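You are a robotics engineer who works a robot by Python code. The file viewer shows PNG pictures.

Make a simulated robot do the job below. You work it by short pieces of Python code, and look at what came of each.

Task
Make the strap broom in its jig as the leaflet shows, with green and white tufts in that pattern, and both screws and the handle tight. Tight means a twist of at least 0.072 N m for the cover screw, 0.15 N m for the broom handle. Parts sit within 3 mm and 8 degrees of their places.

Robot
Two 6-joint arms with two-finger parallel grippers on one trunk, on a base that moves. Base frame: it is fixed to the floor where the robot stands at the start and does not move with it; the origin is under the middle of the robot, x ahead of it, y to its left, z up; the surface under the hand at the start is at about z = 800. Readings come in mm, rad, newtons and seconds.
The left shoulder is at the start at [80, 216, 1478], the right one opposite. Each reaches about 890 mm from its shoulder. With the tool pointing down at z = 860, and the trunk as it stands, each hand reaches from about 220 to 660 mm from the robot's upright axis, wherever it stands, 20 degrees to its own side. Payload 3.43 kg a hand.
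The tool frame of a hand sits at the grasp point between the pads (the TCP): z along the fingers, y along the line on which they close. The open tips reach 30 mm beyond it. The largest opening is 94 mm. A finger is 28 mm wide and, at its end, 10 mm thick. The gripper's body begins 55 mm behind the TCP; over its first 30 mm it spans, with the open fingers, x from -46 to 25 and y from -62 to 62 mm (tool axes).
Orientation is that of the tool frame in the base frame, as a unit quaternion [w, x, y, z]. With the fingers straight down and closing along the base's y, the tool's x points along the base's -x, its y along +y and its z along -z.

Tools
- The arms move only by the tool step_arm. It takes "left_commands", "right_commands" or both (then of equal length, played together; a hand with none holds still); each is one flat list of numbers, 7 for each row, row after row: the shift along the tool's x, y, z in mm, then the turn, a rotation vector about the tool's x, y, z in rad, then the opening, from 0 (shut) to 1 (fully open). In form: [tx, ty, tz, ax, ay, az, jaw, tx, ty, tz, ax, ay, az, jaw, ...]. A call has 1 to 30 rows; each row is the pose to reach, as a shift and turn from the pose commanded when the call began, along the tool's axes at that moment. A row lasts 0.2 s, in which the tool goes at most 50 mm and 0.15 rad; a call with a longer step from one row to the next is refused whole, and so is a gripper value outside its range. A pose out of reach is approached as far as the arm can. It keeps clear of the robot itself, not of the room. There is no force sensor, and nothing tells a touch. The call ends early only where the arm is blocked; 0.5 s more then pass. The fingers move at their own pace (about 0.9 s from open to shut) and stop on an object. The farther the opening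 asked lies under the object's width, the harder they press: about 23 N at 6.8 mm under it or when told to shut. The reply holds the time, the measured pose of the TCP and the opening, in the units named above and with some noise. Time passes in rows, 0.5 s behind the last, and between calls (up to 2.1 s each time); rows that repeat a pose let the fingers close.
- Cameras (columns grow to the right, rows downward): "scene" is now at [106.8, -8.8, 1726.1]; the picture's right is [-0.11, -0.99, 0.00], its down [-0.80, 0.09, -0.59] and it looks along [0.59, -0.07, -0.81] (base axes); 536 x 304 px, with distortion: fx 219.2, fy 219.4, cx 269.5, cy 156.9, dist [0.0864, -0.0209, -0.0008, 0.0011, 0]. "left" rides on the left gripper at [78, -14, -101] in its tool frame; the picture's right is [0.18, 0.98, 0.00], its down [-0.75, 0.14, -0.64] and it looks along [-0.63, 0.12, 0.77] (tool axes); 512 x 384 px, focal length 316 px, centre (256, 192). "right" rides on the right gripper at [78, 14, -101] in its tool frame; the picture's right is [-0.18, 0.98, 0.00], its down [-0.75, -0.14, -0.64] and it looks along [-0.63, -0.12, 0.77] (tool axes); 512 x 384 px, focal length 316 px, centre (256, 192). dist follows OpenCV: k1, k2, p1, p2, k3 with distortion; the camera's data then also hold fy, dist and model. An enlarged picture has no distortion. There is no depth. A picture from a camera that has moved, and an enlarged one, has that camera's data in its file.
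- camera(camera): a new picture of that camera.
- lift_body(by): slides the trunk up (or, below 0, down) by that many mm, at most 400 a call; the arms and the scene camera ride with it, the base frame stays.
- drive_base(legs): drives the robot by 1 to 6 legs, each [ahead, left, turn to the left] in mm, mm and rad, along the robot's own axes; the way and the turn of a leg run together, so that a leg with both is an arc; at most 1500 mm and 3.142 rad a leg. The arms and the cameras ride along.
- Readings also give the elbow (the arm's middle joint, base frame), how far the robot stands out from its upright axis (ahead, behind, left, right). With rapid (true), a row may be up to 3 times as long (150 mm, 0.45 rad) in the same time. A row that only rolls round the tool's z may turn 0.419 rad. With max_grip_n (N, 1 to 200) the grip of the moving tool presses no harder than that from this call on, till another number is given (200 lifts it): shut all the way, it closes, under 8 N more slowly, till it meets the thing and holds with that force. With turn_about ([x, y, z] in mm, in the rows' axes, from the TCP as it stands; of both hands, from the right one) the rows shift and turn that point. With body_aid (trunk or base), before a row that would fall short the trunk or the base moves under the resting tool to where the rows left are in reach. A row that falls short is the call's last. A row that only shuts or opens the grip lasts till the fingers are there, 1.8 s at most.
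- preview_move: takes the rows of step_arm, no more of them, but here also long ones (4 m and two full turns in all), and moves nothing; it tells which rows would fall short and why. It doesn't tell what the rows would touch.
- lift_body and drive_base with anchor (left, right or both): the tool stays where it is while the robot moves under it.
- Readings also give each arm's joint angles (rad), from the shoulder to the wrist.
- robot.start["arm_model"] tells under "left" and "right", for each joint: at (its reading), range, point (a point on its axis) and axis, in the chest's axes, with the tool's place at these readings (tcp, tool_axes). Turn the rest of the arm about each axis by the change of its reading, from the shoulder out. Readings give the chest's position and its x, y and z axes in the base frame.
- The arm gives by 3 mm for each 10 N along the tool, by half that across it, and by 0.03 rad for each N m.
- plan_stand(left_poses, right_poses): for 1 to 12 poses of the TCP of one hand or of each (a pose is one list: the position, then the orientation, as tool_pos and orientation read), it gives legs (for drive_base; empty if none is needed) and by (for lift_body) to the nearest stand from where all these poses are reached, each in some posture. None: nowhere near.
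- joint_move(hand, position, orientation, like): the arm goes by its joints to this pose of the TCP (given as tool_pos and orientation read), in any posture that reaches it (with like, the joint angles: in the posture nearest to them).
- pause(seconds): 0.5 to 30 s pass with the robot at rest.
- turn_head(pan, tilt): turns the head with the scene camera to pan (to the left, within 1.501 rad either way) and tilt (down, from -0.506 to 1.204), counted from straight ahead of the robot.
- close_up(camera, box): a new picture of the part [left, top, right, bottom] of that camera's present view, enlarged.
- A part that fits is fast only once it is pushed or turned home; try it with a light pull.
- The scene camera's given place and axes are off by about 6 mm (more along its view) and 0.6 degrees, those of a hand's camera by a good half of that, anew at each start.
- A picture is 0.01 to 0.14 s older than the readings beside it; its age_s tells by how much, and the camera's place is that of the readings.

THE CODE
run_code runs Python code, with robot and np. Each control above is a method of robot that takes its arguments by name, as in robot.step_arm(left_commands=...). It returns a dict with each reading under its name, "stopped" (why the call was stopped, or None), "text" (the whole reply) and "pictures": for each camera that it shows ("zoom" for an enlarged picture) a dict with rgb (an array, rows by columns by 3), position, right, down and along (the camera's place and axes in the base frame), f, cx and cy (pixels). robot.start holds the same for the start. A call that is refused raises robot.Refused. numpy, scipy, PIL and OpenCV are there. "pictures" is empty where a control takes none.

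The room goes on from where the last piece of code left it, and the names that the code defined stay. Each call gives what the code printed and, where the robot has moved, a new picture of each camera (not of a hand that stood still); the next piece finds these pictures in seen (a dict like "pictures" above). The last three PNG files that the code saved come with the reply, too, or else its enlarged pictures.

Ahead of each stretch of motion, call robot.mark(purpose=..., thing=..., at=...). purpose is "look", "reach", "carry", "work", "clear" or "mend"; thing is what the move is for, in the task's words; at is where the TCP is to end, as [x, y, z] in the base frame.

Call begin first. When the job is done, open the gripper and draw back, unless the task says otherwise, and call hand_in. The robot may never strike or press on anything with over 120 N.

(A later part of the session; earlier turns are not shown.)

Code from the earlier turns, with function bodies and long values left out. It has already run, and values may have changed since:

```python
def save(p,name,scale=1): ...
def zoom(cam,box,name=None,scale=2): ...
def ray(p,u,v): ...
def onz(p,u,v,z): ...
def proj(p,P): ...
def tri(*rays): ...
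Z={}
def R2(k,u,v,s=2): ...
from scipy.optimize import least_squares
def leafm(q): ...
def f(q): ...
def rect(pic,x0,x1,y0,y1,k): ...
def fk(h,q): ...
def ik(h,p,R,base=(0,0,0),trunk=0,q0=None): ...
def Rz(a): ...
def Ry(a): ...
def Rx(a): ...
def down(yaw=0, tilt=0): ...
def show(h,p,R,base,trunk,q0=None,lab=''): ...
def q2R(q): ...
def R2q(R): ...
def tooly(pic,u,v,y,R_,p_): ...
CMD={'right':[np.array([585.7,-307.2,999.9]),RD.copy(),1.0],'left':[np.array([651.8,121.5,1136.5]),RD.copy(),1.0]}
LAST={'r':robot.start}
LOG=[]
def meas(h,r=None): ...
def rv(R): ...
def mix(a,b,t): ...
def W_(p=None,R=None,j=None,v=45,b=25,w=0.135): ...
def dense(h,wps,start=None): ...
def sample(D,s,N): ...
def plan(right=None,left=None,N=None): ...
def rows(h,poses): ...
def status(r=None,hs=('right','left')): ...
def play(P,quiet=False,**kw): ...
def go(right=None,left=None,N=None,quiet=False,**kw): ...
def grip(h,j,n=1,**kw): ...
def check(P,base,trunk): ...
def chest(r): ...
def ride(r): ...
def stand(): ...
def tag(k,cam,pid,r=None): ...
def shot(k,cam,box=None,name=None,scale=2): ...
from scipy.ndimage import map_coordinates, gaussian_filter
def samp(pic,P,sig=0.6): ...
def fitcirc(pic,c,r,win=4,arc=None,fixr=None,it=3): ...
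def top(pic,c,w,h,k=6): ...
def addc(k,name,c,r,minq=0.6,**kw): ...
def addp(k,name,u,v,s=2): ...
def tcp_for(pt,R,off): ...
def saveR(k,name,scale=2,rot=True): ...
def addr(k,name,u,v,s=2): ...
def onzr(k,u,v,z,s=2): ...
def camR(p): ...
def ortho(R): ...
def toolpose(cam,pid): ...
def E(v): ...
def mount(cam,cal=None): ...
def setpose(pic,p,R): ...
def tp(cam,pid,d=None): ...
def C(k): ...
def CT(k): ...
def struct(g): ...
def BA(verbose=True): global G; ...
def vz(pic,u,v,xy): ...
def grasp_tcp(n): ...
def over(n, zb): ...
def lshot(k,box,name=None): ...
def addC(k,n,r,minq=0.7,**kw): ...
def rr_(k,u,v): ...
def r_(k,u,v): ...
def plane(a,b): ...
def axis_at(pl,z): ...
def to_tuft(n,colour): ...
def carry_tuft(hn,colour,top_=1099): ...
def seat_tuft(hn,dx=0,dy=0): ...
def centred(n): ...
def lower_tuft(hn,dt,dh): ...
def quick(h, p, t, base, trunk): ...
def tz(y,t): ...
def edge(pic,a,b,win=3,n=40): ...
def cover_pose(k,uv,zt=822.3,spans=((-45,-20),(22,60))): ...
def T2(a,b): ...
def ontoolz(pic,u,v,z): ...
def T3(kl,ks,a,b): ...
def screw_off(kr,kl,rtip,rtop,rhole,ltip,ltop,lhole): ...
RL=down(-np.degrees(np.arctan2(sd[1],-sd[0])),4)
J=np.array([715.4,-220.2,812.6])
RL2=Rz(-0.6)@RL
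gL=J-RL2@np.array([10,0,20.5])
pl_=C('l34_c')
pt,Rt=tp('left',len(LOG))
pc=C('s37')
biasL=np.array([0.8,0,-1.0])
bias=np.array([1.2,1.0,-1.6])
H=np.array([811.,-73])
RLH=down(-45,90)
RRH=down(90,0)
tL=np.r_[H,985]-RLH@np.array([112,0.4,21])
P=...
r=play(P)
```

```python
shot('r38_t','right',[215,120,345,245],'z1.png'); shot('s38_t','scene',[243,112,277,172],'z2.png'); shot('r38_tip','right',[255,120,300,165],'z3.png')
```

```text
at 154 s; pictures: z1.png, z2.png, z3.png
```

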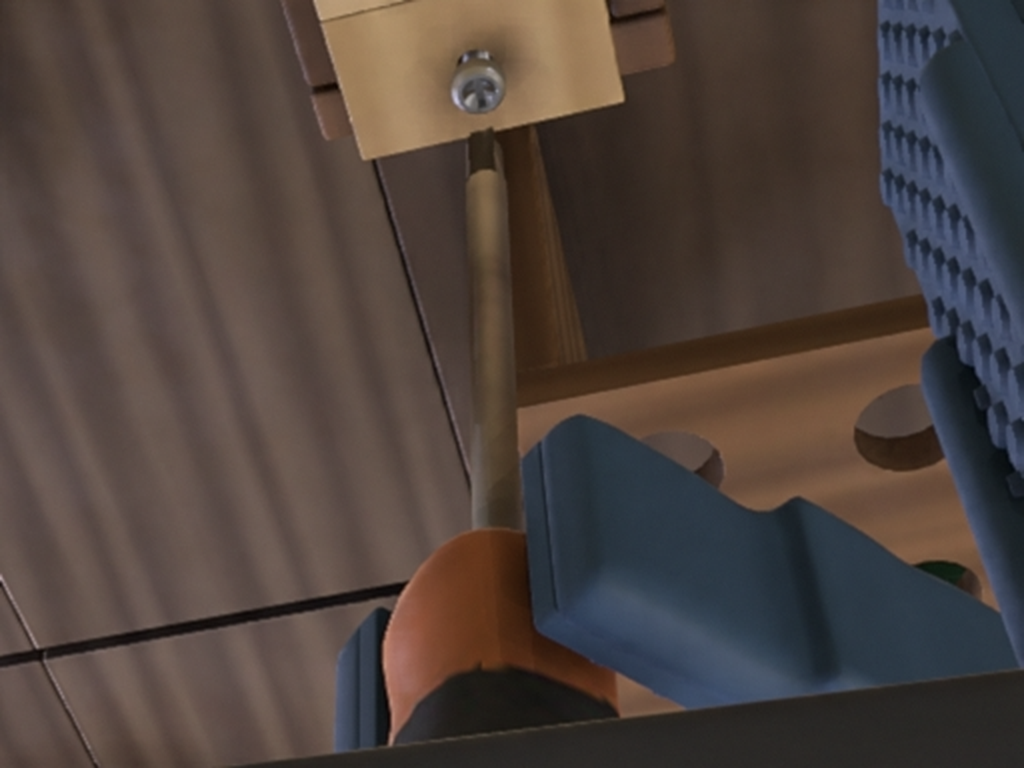

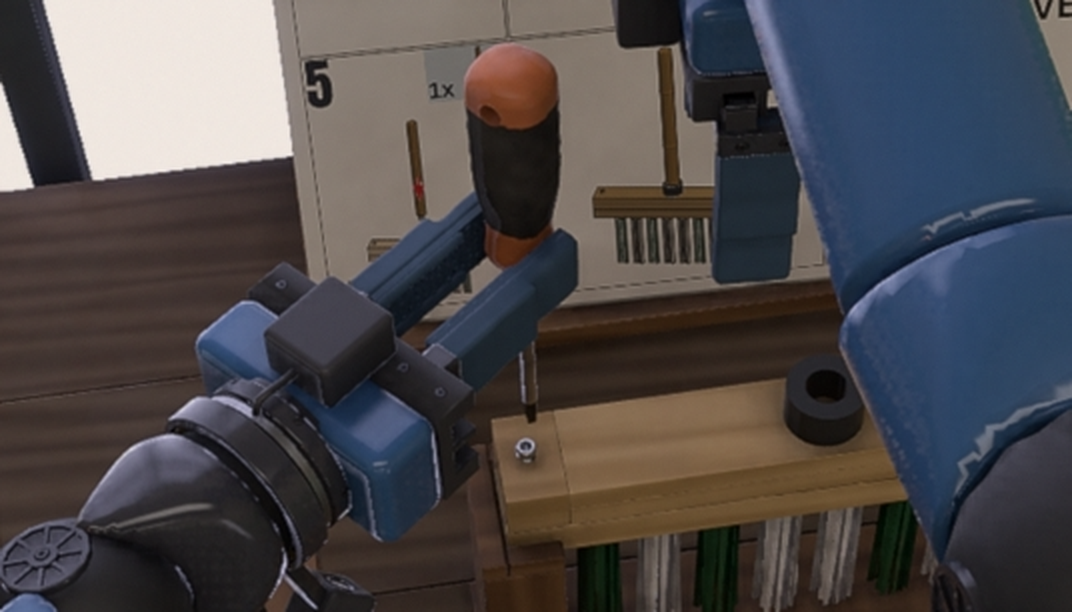

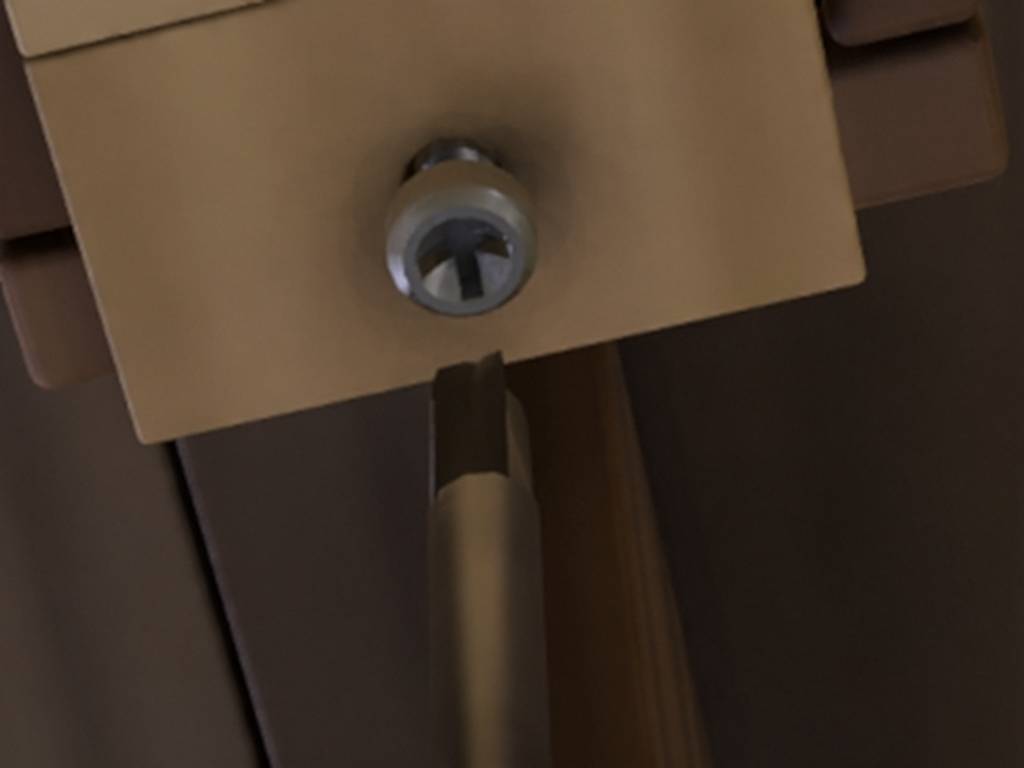

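```python
Sh,e=tri(r_('r38_tip',463,263),r_('s38_t',526,449)); print('screw head',Sh,e)
print(tri(r_('r38_tip',468,372),r_('s38_t',531,420)))
pl=[plane(r_('r38_t',488,200),r_('r38_t',497,520)),plane(r_('s38_t',529,385),r_('s38_t',511,90))]
for z_ in (985,1090,1160): print(z_,axis_at(pl,z_)[0])
print('butt top',vz(C('s38_t'),511/2,60/2,axis_at(pl,1190)[0]))
ptL,RtL=tp('left',Z['l38']['pid']); print('by left kin',[ptL+RtL@np.array([x,0.4,21]) for x in (112,10,-65,-92)])
pt,Rt=tp('right',Z['r38']['pid']); print(pt,pt-CMD['right'][0],np.degrees(rv(Rt@CMD['right'][1].T)))
```

```text
screw head [811.77 -73.12 965.13] [0.91 0.91]
(array([812.13, -76.47, 984.34]), array([0.22, 0.22]))
985 [811.41 -76.66]
1090 [814.65 -76.3 ]
1160 [816.81 -76.06]
butt top (array([ 817.72,  -76.61, 1188.83]), np.float64(0.6536880902557561))
by left kin [array([812.12, -75.3 , 983.92]), array([ 812.16,  -75.66, 1085.92]), array([ 812.19,  -75.93, 1160.92]), array([ 812.2 ,  -76.02, 1187.92])]
[ 814.38 -159.39 1148.96] [ 4.58 -0.39 -3.64] [-0.24 -0.12  0.1 ]
at 154 s; pictures: none, as the robot has not moved
```

```python
def shaft_line(k,p0_,p1_,w,n=25,sm=1.0):
    # centre line of a bright/dark bar between two picture points (2x coords); returns refined ends
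    img=gaussian_filter(Z[k]['rgb'].astype(float),(sm,sm,0)); a=np.array(p0_)/2-0.5;b=np.array(p1_)/2-0.5; d=(b-a)/np.linalg.norm(b-a); nn=np.array([-d[1],d[0]])
    ts=np.linspace(0,1,n); out=[]
    for sg in (-1,1):
        o=[]
        for t in ts:
            hw=(w[0]*(1-t)+w[1]*t)/4; ss=sg*hw+np.linspace(-2.5,2.5,51); pts=a+t*(b-a)+ss[:,None]*nn
            I=np.stack([map_coordinates(img[...,c],[pts[:,1],pts[:,0]],order=1) for c in range(3)],-1); o.append(ss[np.argmax(np.linalg.norm(np.gradient(gaussian_filter(I,(2,0)),axis=0),axis=1))])
        o=np.array(o); s=least_squares(lambda q:q[0]*(1-ts)+q[1]*ts-o,[o[:8].mean(),o[-8:].mean()],loss='cauchy',f_scale=0.3); out.append(s.x)
    m=np.mean(out,0); return (a+m[0]*nn+0.5)*2,(b+m[1]*nn+0.5)*2,(out[1]-out[0])*2
shot('l38_c','left',[130,20,390,240],'z1.png')
a,b,w=shaft_line('l38_c',(603,10),(532,340),(57,48)); print(a,b,w)
pL=plane(r_('l38_c',*a),r_('l38_c',*b))
a2,b2,w=shaft_line('r38_t',(488,200),(496,480),(41,49)); print(a2,b2,w)
pR=plane(r_('r38_t',*a2),r_('r38_t',*b2))
for z_ in (985,1090,1160): print(z_,axis_at([pL,pl[1]],z_)[0],axis_at([pR,pl[1]],z_)[0],axis_at([pL,pR],z_)[0])
ct=CT('l38_c'); print([ontoolz(ct,*u,21) for u in (a,b)])
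```

```text
[601.2    9.61] [533.14 340.25] [60.61 48.85]
[487.06 200.03] [496.22 479.99] [41.48 47.48]
985 [810.58 -76.64] [811.61 -76.67] [811.53 -77.39]
1090 [813.4  -76.27] [814.54 -76.3 ] [814.45 -77.1 ]
1160 [815.29 -76.02] [816.5  -76.05] [816.4 -76.9]
[array([53.13, -0.34, 21.  ]), array([16.19,  0.48, 21.  ])]
at 154 s; pictures: z1.png
```

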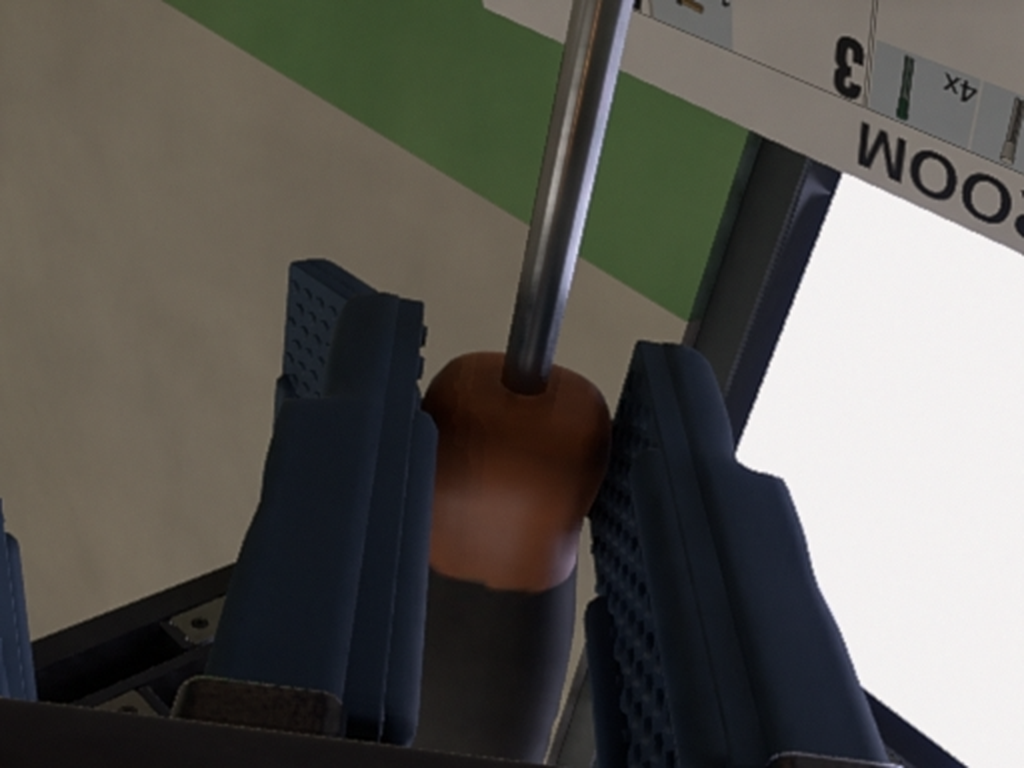

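```python
def align(R,zdir):
    zdir=np.array(zdir,float)/np.linalg.norm(zdir); a=np.cross(R[:,2],zdir); return E(a/np.linalg.norm(a)*np.arcsin(np.linalg.norm(a)))@R
bias=pt-CMD['right'][0]
RRH=align(down(90,0),[-0.0275,-0.0035+0.004,-1]); tR=np.array([816.1,-76.4,1147.5])
P=plan(right=[W_(tR-bias,RRH,0.62,v=22)]); check(P,*stand()); print(robot.preview_move(right_commands=rows('right',P['right']))['text'])
robot.mark(purpose='reach',thing='screwdriver',at=list(tR))
r=play(P)
shot('r39','right'); shot('r39_t','right',[150,30,370,245],'z1.png'); shot('s39','scene',[235,100,285,175],'z2.png'); shot('l39_c','left',[130,20,390,240],'z3.png')
```

```text
right 5 rows; worst margin 0.16 j5 at [ 810.01 -148.63 1152.42] err 0.0 max dq 0.07 end q [-0.29  0.99  0.    0.74  0.01 -1.76 -1.28]
every row is in reach
right pos [ 815.1  -76.4 1147.1] d [ 3.58 -0.39 -4.04] drot [-0.43 -0.04  0.17] w 63.6 q [-0.286, 1.005, 0.0, 0.703, 0.002, -1.738, -1.283]
t 156.0 trunk [-839.0, 1.0] stopped None
at 156 s; pictures: scene, right, z1.png, z2.png, z3.png
```

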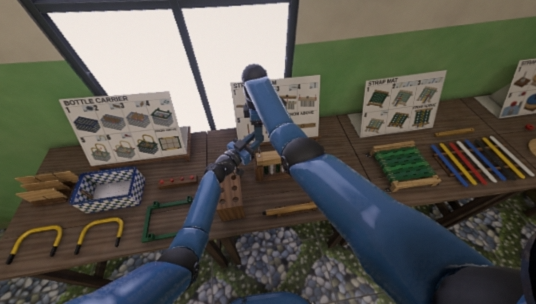

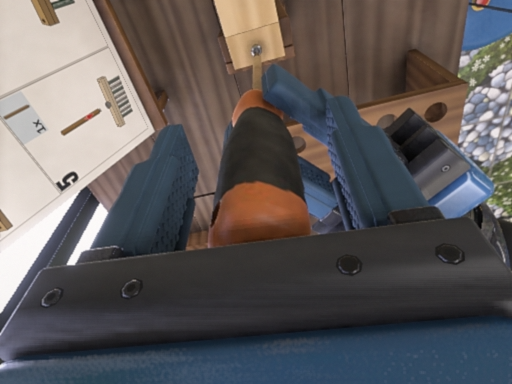

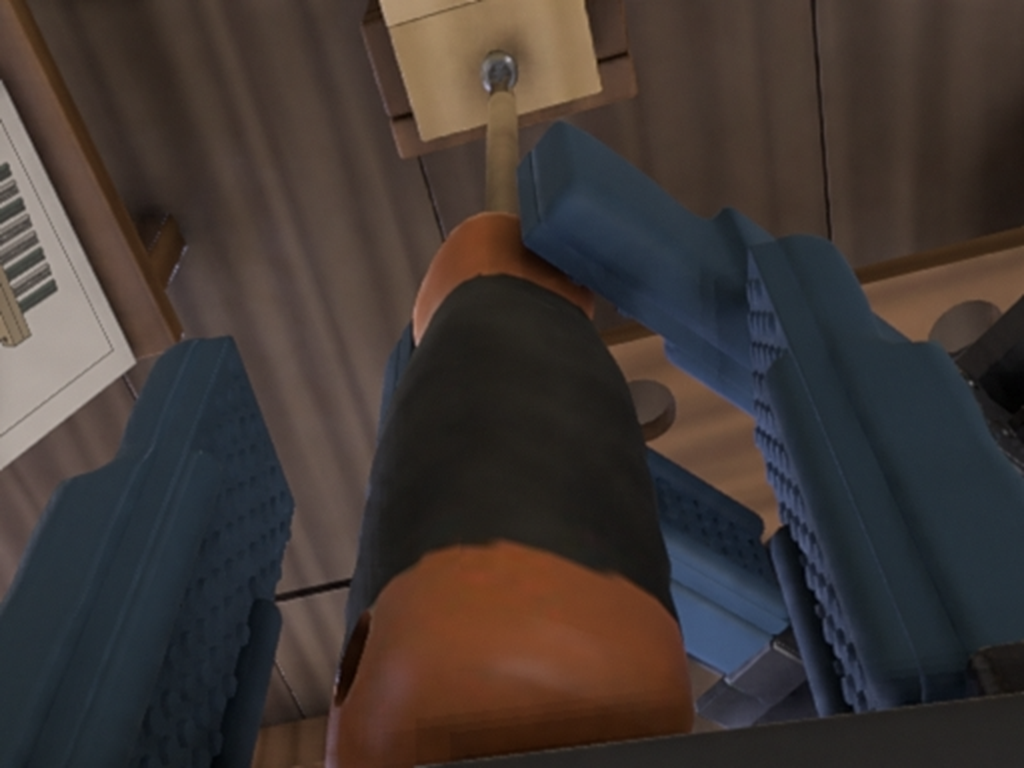

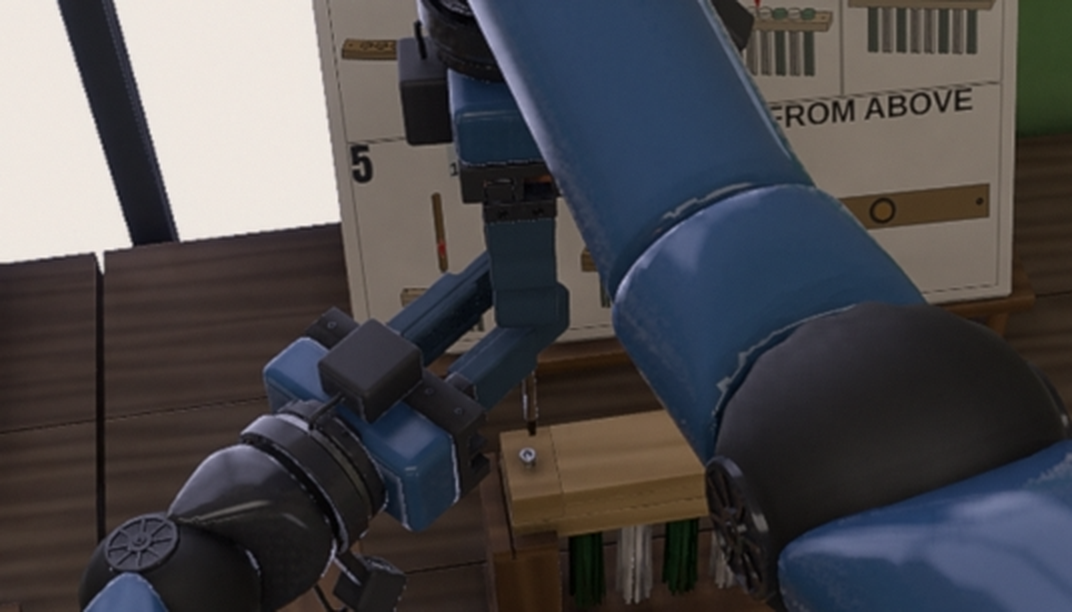

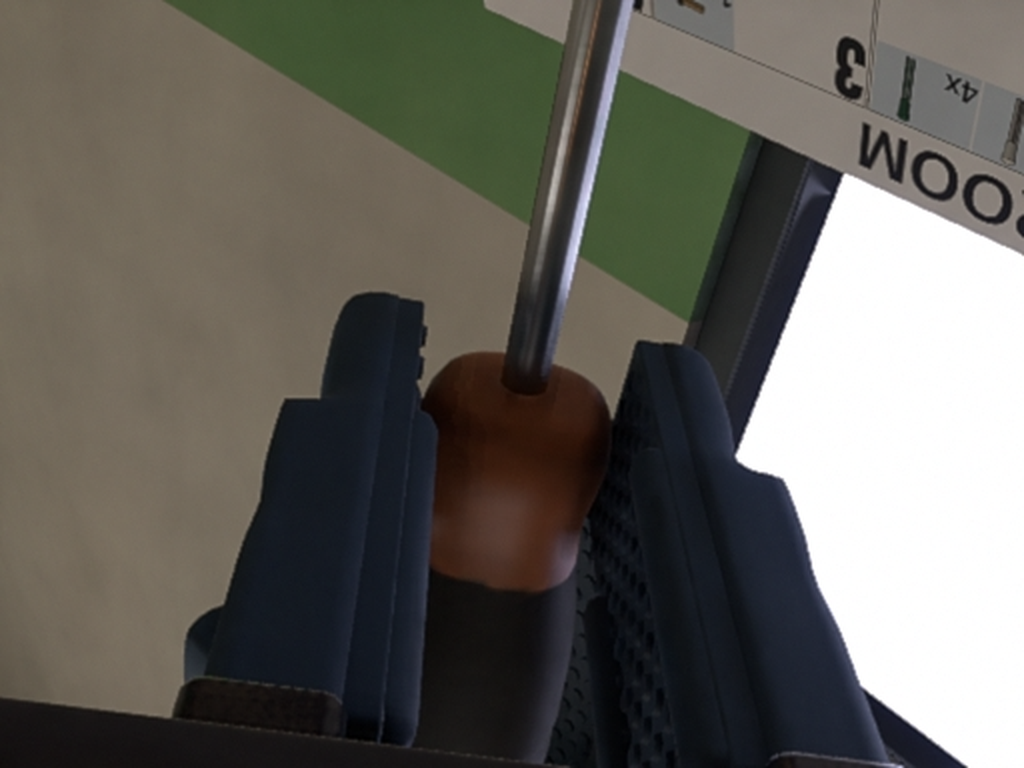

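```python
def ontoolx(pic,u,v,x=0): o,d=ray(pic,u/2,v/2); return o+d*(x-o[0])/d[0]
ct=CT('r39_t')
for u in ((512,700),(513,480),(506,300),(503,150),(501,90)): print(u,ontoolx(ct,*u))
pt,Rt=tp('right',Z['r39']['pid'])
pS=plane(r_('s39',531,400),r_('s38_t',511,90))
for z_ in (985,1090,1160): print(Rt.T@(np.r_[axis_at([pR,pl[1]],z_)[0],z_]-pt))
# the near finger's centre line as the scene camera sees it, against the tool pose
print(proj(C('s39'),pt+Rt@np.array([0,31.8+12,10]))*2)
```

```text
(512, 700) [  0.     0.98 -26.57]
(513, 480) [0.   1.41 8.62]
(506, 300) [ 0.    0.82 55.08]
(503, 150) [  0.     0.55 118.59]
(501, 90) [  0.     0.22 155.89]
[ -0.85  -0.21 162.21]
[-0.49 -0.36 57.17]
[ -0.24  -0.45 -12.86]
[526.99 298.58]
at 156 s; pictures: none, as the robot has not moved
```

```python
p0=CMD['right'][0].copy(); R0=CMD['right'][1]
robot.mark(purpose='reach',thing='screwdriver',at=list(p0+bias))
play({'right':[(p0+[-0.6,0,0],R0,0.55)]},quiet=True)
r=grip('right',0.0,max_grip_n=10)
shot('r40_t','right',[150,30,370,245])
if 28<r['right_width']<38:
    robot.mark(purpose='clear',thing='screwdriver',at=[722,10,1001])
    r=grip('left',0.58)
    shot('r41_t','right',[150,30,370,245],'z3.png')
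    RV=down(-68,40); tV=np.array([660,120,1030])-RV@mount('left')[0]; print(tV)
    pL0=CMD['left'][0].copy(); hdir=CMD['left'][1][:,2]
    bias=np.array([4.0,-0.4,-3.8]); SL=np.array([811.3,-73.3,966.])
    P=plan(left=[W_(pL0-55*hdir,j=0.7,v=25,b=25),W_(tV,RV,1.0,v=35)],
           right=[W_(CMD['right'][0]+[-1,0.6,0],down(95,0),v=0.5,b=0),W_(np.r_[SL[:2],1145]-bias,down(176,0),w=0.145)])
    check(P,*stand()); print(robot.preview_move(right_commands=rows('right',P['right']),left_commands=rows('left',P['left']))['text'])
```

```text
right pos [ 814.9  -76.8 1146.3] d [ 3.98 -0.79 -4.84] drot [-0.35  0.21  0.17] w 33.7 q [-0.286, 1.0, 0.0, 0.717, 0.003, -1.745, -1.283]
t 158.7 trunk [-839.0, 1.0] stopped None
left pos [ 797.2  -60.7 1096.2] d [ 2.13 -2.27 -1.8 ] drot [ 0.11  0.04 -0.18] w 54.2 q [-0.195, 0.325, 0.0, 1.114, 1.761, -0.609, -1.803]
t 160.3 trunk [-839.0, 1.0] stopped None
[ 721.37   10.38 1000.24]
right 14 rows; worst margin 0.23 j6 at [ 807.3  -72.9 1148.8] err 0.0 max dq 0.13 end q [-0.29  0.95  0.    0.83  0.   -1.77 -2.77]
left 14 rows; worst margin 0.69 j5 at [ 721.37   10.38 1000.24] err 0.0 max dq 0.16 end q [-0.09  0.34  0.    1.28  0.63 -1.32 -1.17]
every row is in reach
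at 160 s; pictures: scene, right, left, z3.png
```

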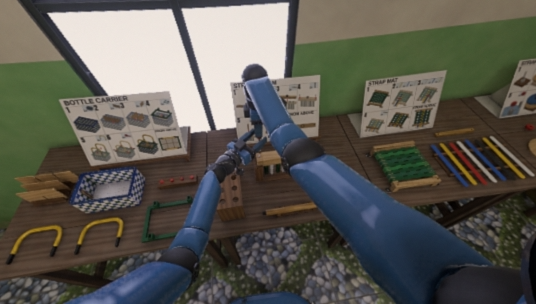

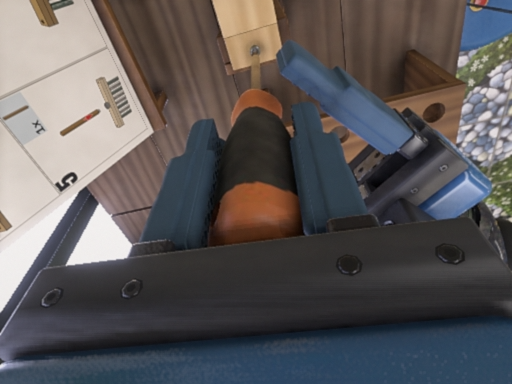

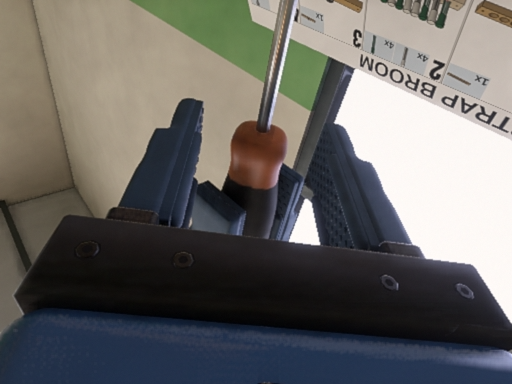

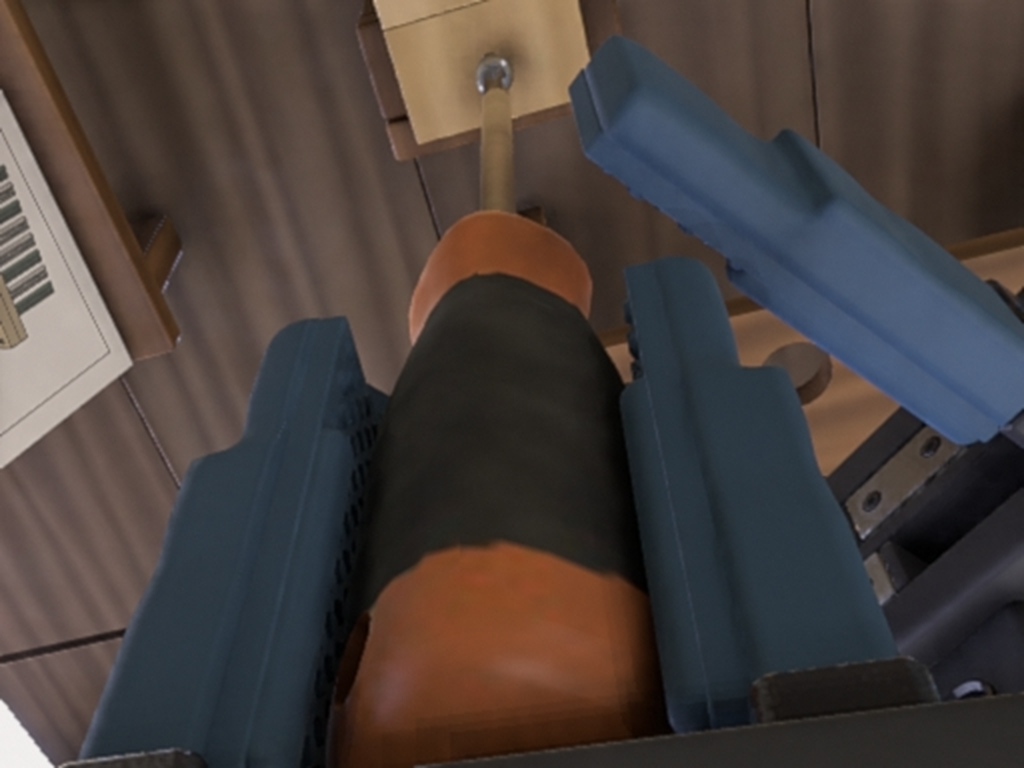

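```python
YAW0=178
P=plan(left=[W_(pL0-55*hdir,j=0.7,v=25,b=25),W_(tV,RV,1.0,v=35)],
       right=[W_(CMD['right'][0]+[-1,0.6,0],down(95,0),v=0.5,b=0),W_(np.r_[SL[:2],1136]-bias,down(YAW0,0),w=0.145)])
robot.mark(purpose='carry',thing='screwdriver',at=[SL[0],SL[1],1136])
r=play(P)
shot('r42','right'); shot('r42_t','right',[225,25,289,85],'z1.png'); shot('l42','left')
u=proj(C('l42'),[811.3,-73.3,968]); print(u); LB=[u[0]-32,u[1]-24,u[0]+32,u[1]+24]
shot('l42_t','left',LB); saveR('l42_t','z2.png'); shot('s42','scene',[246,140,274,168],'z3.png')
```

```text
right pos [ 810.4  -73.7 1136. ] d [ 3.1 -0.8 -3.8] drot [-0.23 -0.11  0.05] w 33.7 q [-0.293, 0.949, 0.0, 0.782, -0.003, -1.733, -2.812]
left pos [724.2   7.1 998.9] d [ 2.83 -3.28 -1.34] drot [-0.25 -0.07 -0.13] w 94.0 q [-0.091, 0.342, 0.0, 1.272, 0.637, -1.311, -1.175]
t 163.6 trunk [-839.0, 1.0] stopped None
[306.59 176.26]
at 164 s; pictures: scene, right, left, z1.png, z2.png, z3.png
```

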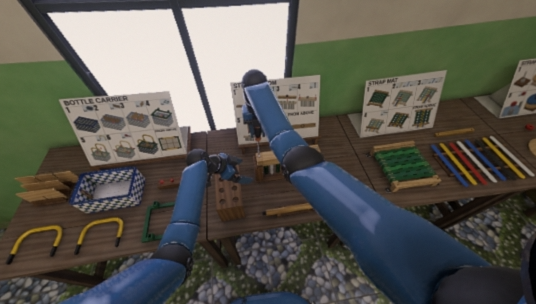

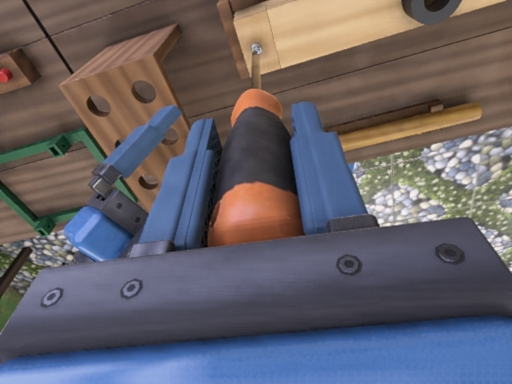

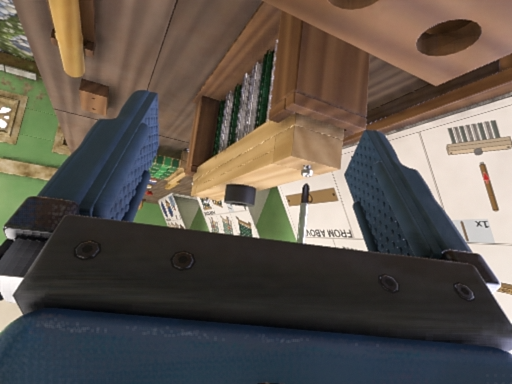

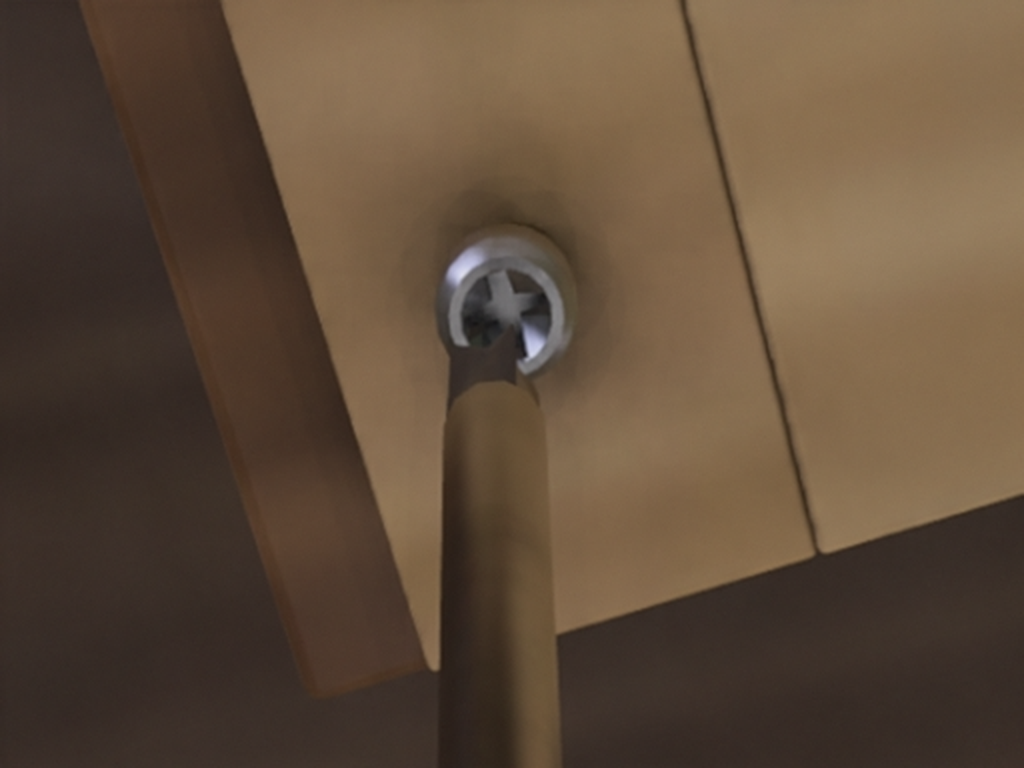

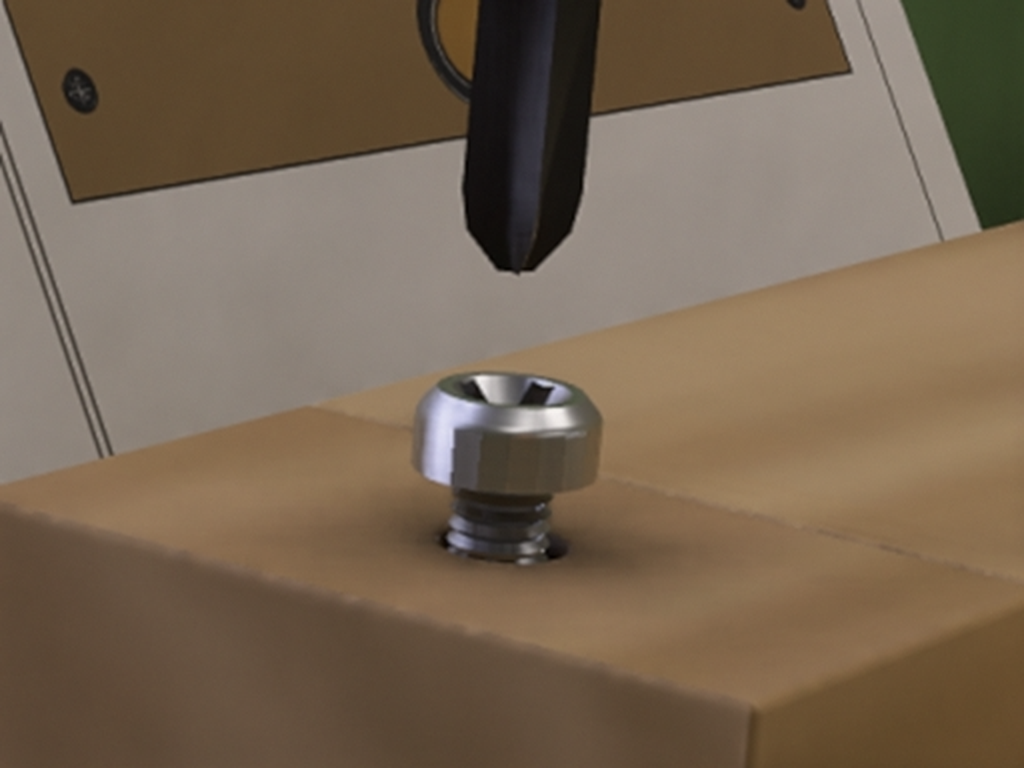

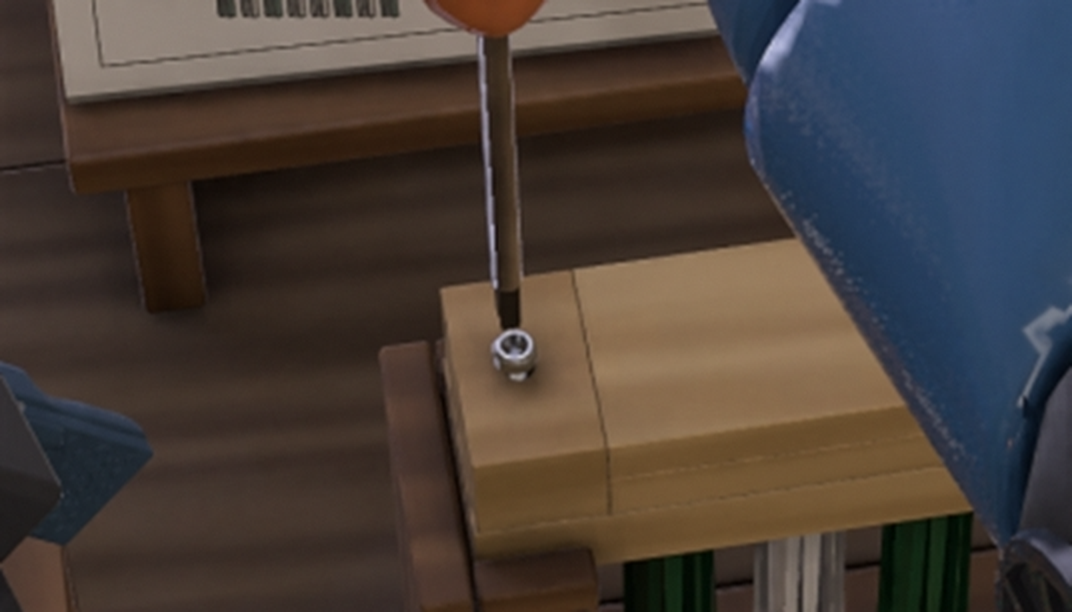

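```python
off,hgt=screw_off('r42_t','l42_t',(495,420),(500,768),(506,313),(516,270),(538,0),(507,390))
pt,Rt=tp('right',Z['r42']['pid'])
pl=[plane(r_('r42_t',495,420),r_('r42_t',500,768)),plane(rr_('l42_t',516,270),rr_('l42_t',538,0))]
Hh=tri(r_('r42_t',506,313),rr_('l42_t',507,390))[0]
print('head in tool',Rt.T@(Hh-pt),'tip in tool',Rt.T@(Hh+np.r_[off,hgt]-pt))
ct=CT('r42_t'); print([ontoolx(ct,*u) for u in ((495,420),(500,768))])
p0=CMD['right'][0].copy(); a=p0-np.r_[off,0]
robot.mark(purpose='work',thing='left cover screw',at=list(a+bias-[0,0,hgt+2.5]))
r=go(right=[W_(a-[0,0,2],v=2.2,b=0.5),W_(a-[0,0,hgt+3.5],v=3)])
shot('r43_t','right',[225,25,289,85],'z1.png'); shot('l43_t','left',LB); saveR('l43_t','z2.png')
```

```text
hole [811.71 -73.33 967.63] [0.08 0.08] offset [-0.7   0.95] lean over 25 mm [ 0.47 -0.17] tip above 6.298792167774195
head in tool [  0.54   0.11 168.96] tip in tool [ -0.18  -0.79 162.66]
[array([  0.  ,  -0.73, 150.11]), array([ 0.  , -0.4 , 95.81])]
right pos [ 811.7  -74.7 1127.4] d [ 3.7  -0.85 -2.6 ] drot [-0.12 -0.11 -0.06] w 33.7 q [-0.291, 0.955, 0.0, 0.747, -0.002, -1.703, -2.812]
t 165.4 trunk [-839.0, 1.0] stopped None
at 165 s; pictures: scene, right, z1.png, z2.png
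```

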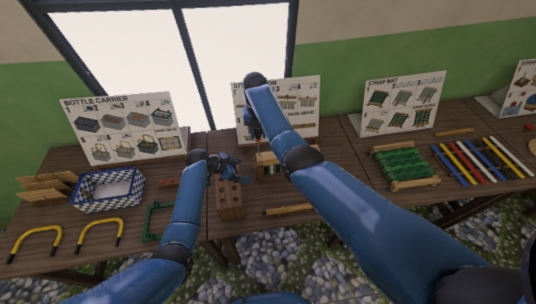

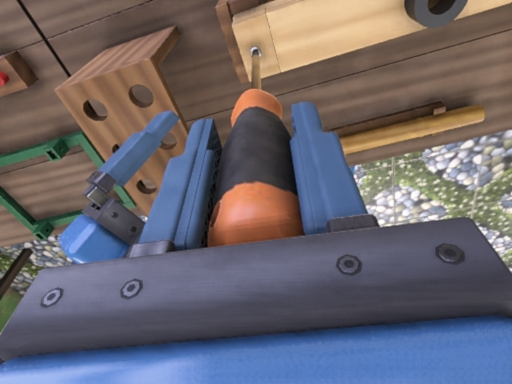

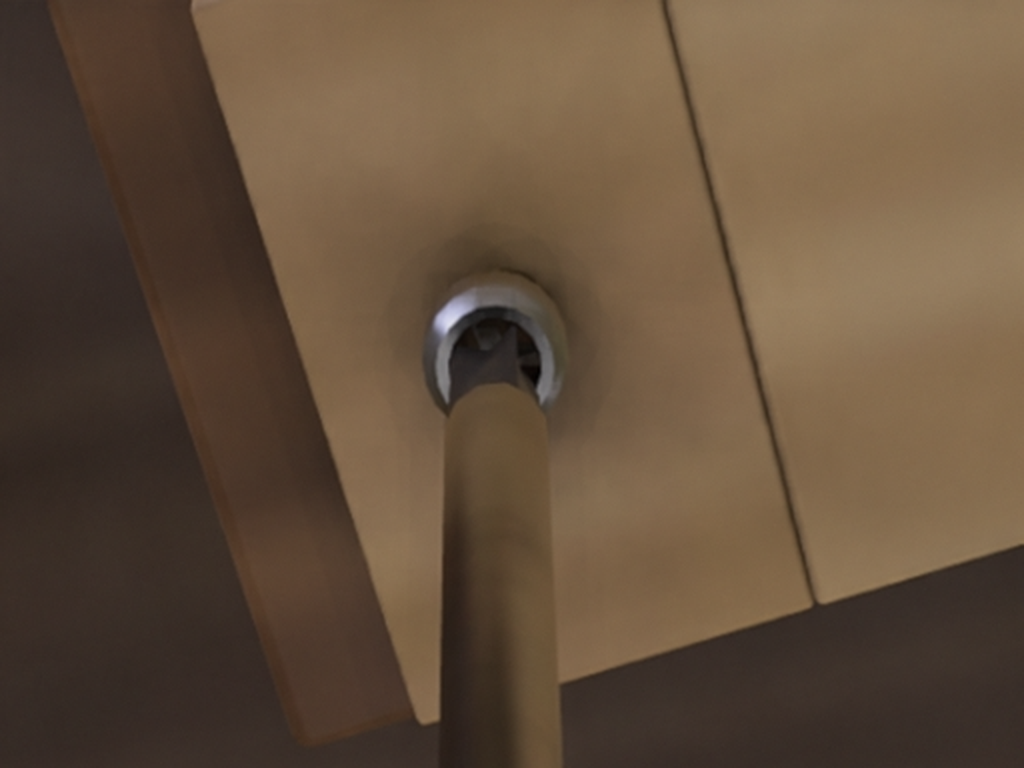

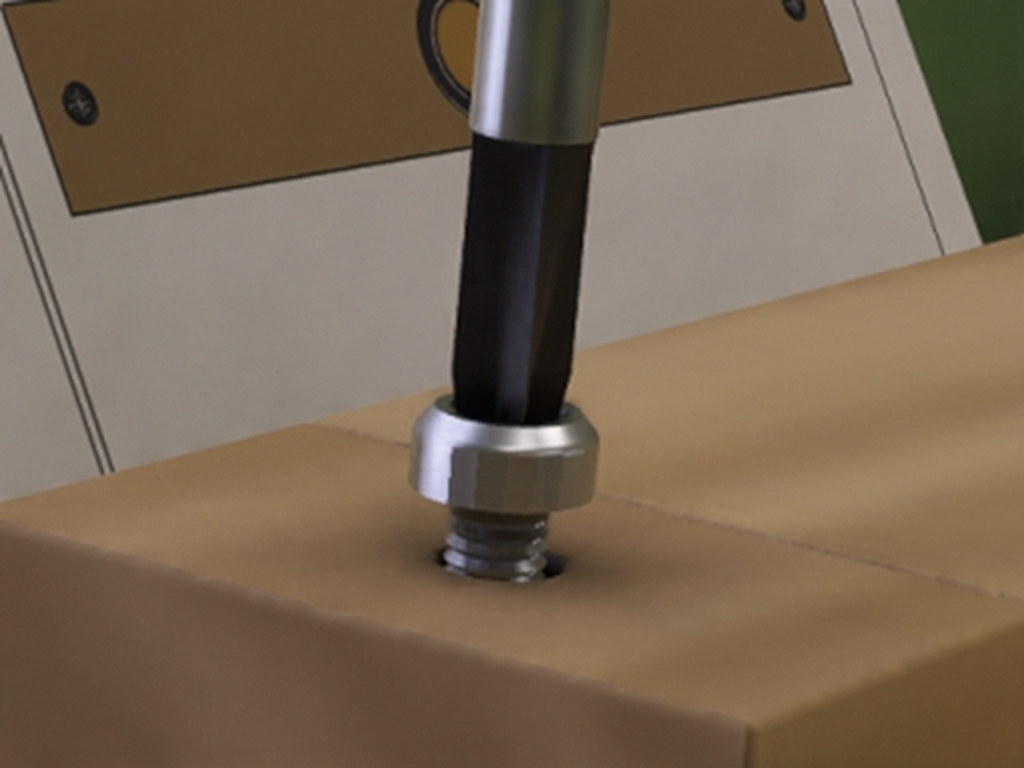

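```python
TIP=np.array([-0.2,-0.75,162.7])
def tip_cmd(): return CMD['right'][0]+CMD['right'][1]@TIP
def yaw_of(R): return np.degrees(np.arctan2(-R[1,0],-R[0,0]))
YAW={'v':YAW0}
def pose_tip(tip,yaw,j=0.0): R=down(yaw,0); return (np.array(tip)-R@TIP,R,j)
def rows_unwrapped(poses,yaws):
    p0,R0,_=CMD['right']; out=[]
    for (p,R,j),y in zip(poses,yaws): out+=list(R0.T@(p-p0))+[0,0,np.radians(YAW['v']-y)]+[j]
    return [float(x) for x in out]
def spin(seq,quiet=False,**kw):
    # seq: list of (tip, yaw, jaw), tool straight down
    poses=[pose_tip(*s_) for s_ in seq]; r=robot.step_arm(right_commands=rows_unwrapped(poses,[s_[1] for s_ in seq]),**kw)
    LAST['r']=r; CMD['right']=list(poses[-1]); YAW['v']=seq[-1][1]; LOG.append((r,{h:list(CMD[h]) for h in CMD}))
    if r['stopped']: print('STOPPED',r['text'])
    if not quiet: status(r,('right',))
    return r
def ramp(n):
    w=np.ones(n); w[0]=w[-1]=0.5; return np.cumsum(w)/w.sum()
T0=tip_cmd(); print(T0,yaw_of(CMD['right'][1]))
seq=[(T0-[0,0,2.0],YAW0,0.0)]+[(T0-[0,0,2.0+0.7*u],YAW0-322*u,0.0) for u in ramp(16)]
try:
    r=spin(seq)
except robot.Refused as e: print('refused',e)
else:
    shot('r44_t','right',[225,25,289,85],'z1.png'); shot('l44_t','left',LB); saveR('l44_t','z2.png'); shot('r44','right')
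```

```text
[807.83 -73.09 967.3 ] 178.0
right pos [ 810.1  -73.  1126.2] d [ 1.67  0.58 -1.1 ] drot [-0.32  0.26  0.  ] w 33.3 q [-0.293, 0.965, 0.0, 0.719, -0.003, -1.689, 2.808]
t 169.2 trunk [-839.0, 1.0] stopped None
at 169 s; pictures: scene, right, z1.png, z2.png
```

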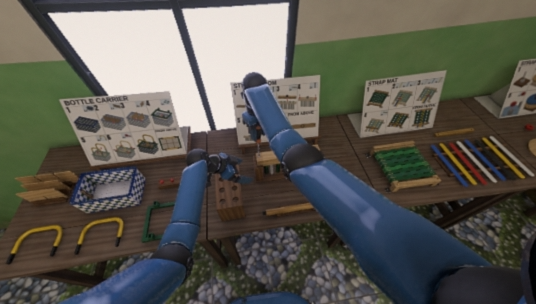

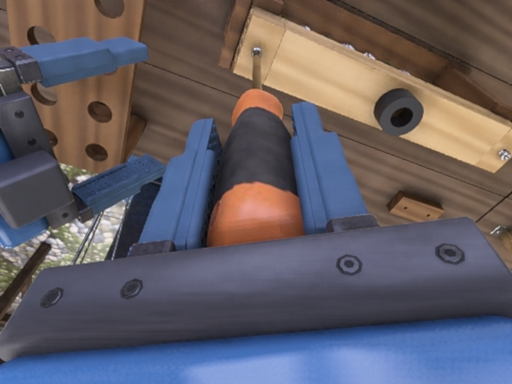

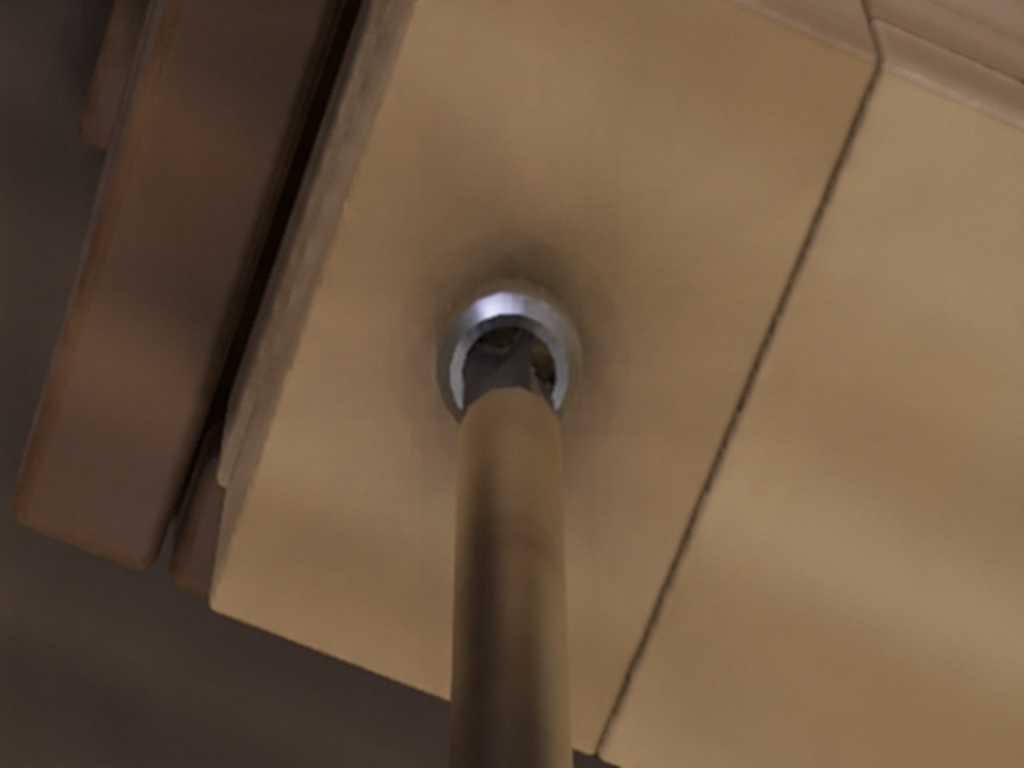

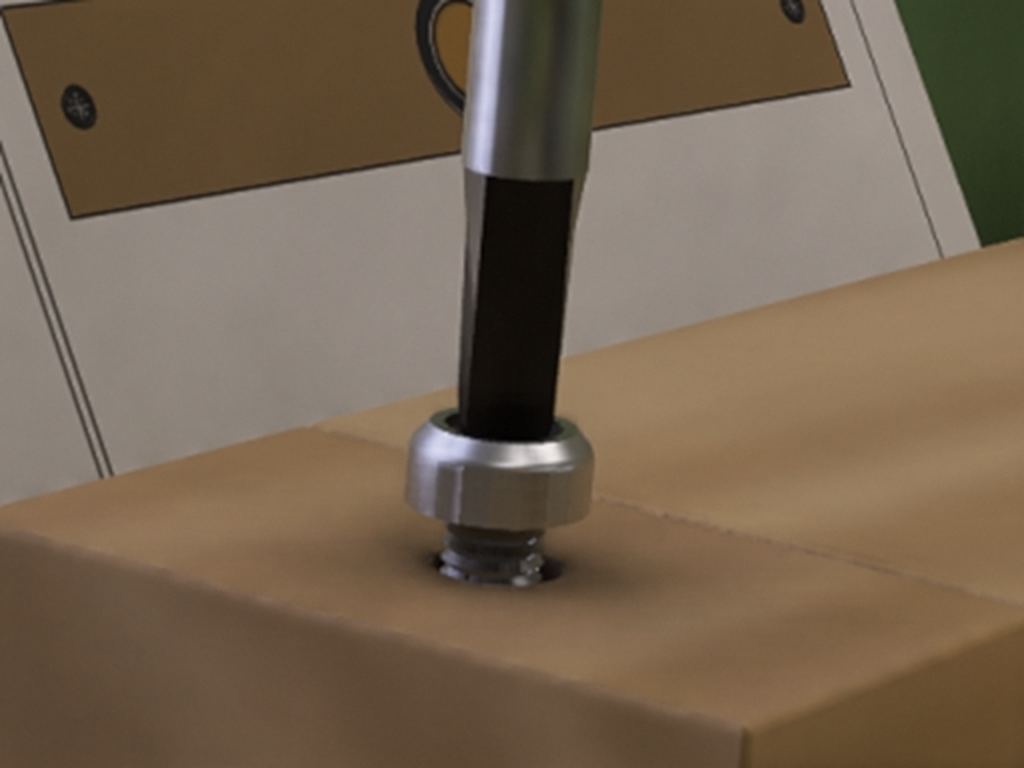

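```python
YA,YB=183,-149
def wind_back(T,up=8.0):
    c=tip_cmd(); y0=YAW['v']; top_=np.r_[T[:2],c[2]+up]
    seq=[(c+[0,0,up*0.55],y0,0.0),(np.r_[c[:2],top_[2]],y0,0.0)]+[(np.r_[c[:2]*(1-u)+T[:2]*u,top_[2]],y0+(YA-y0)*u,0.0) for u in ramp(15)]
    return spin(seq)
r=wind_back(T0)
shot('r45_t','right',[225,25,289,85],'z1.png'); shot('l45_t','left',LB); saveR('l45_t','z2.png'); print(tip_cmd())
```

```text
right pos [ 811.7  -73.8 1131.4] d [ 3.63  0.03 -3.9 ] drot [-0.46 -0.01 -0.14] w 33.3 q [-0.293, 0.953, 0.0, 0.763, -0.007, -1.717, -2.897]
t 173.6 trunk [-839.0, 1.0] stopped None
[807.83 -73.09 972.6 ]
at 174 s; pictures: scene, right, z1.png, z2.png
```

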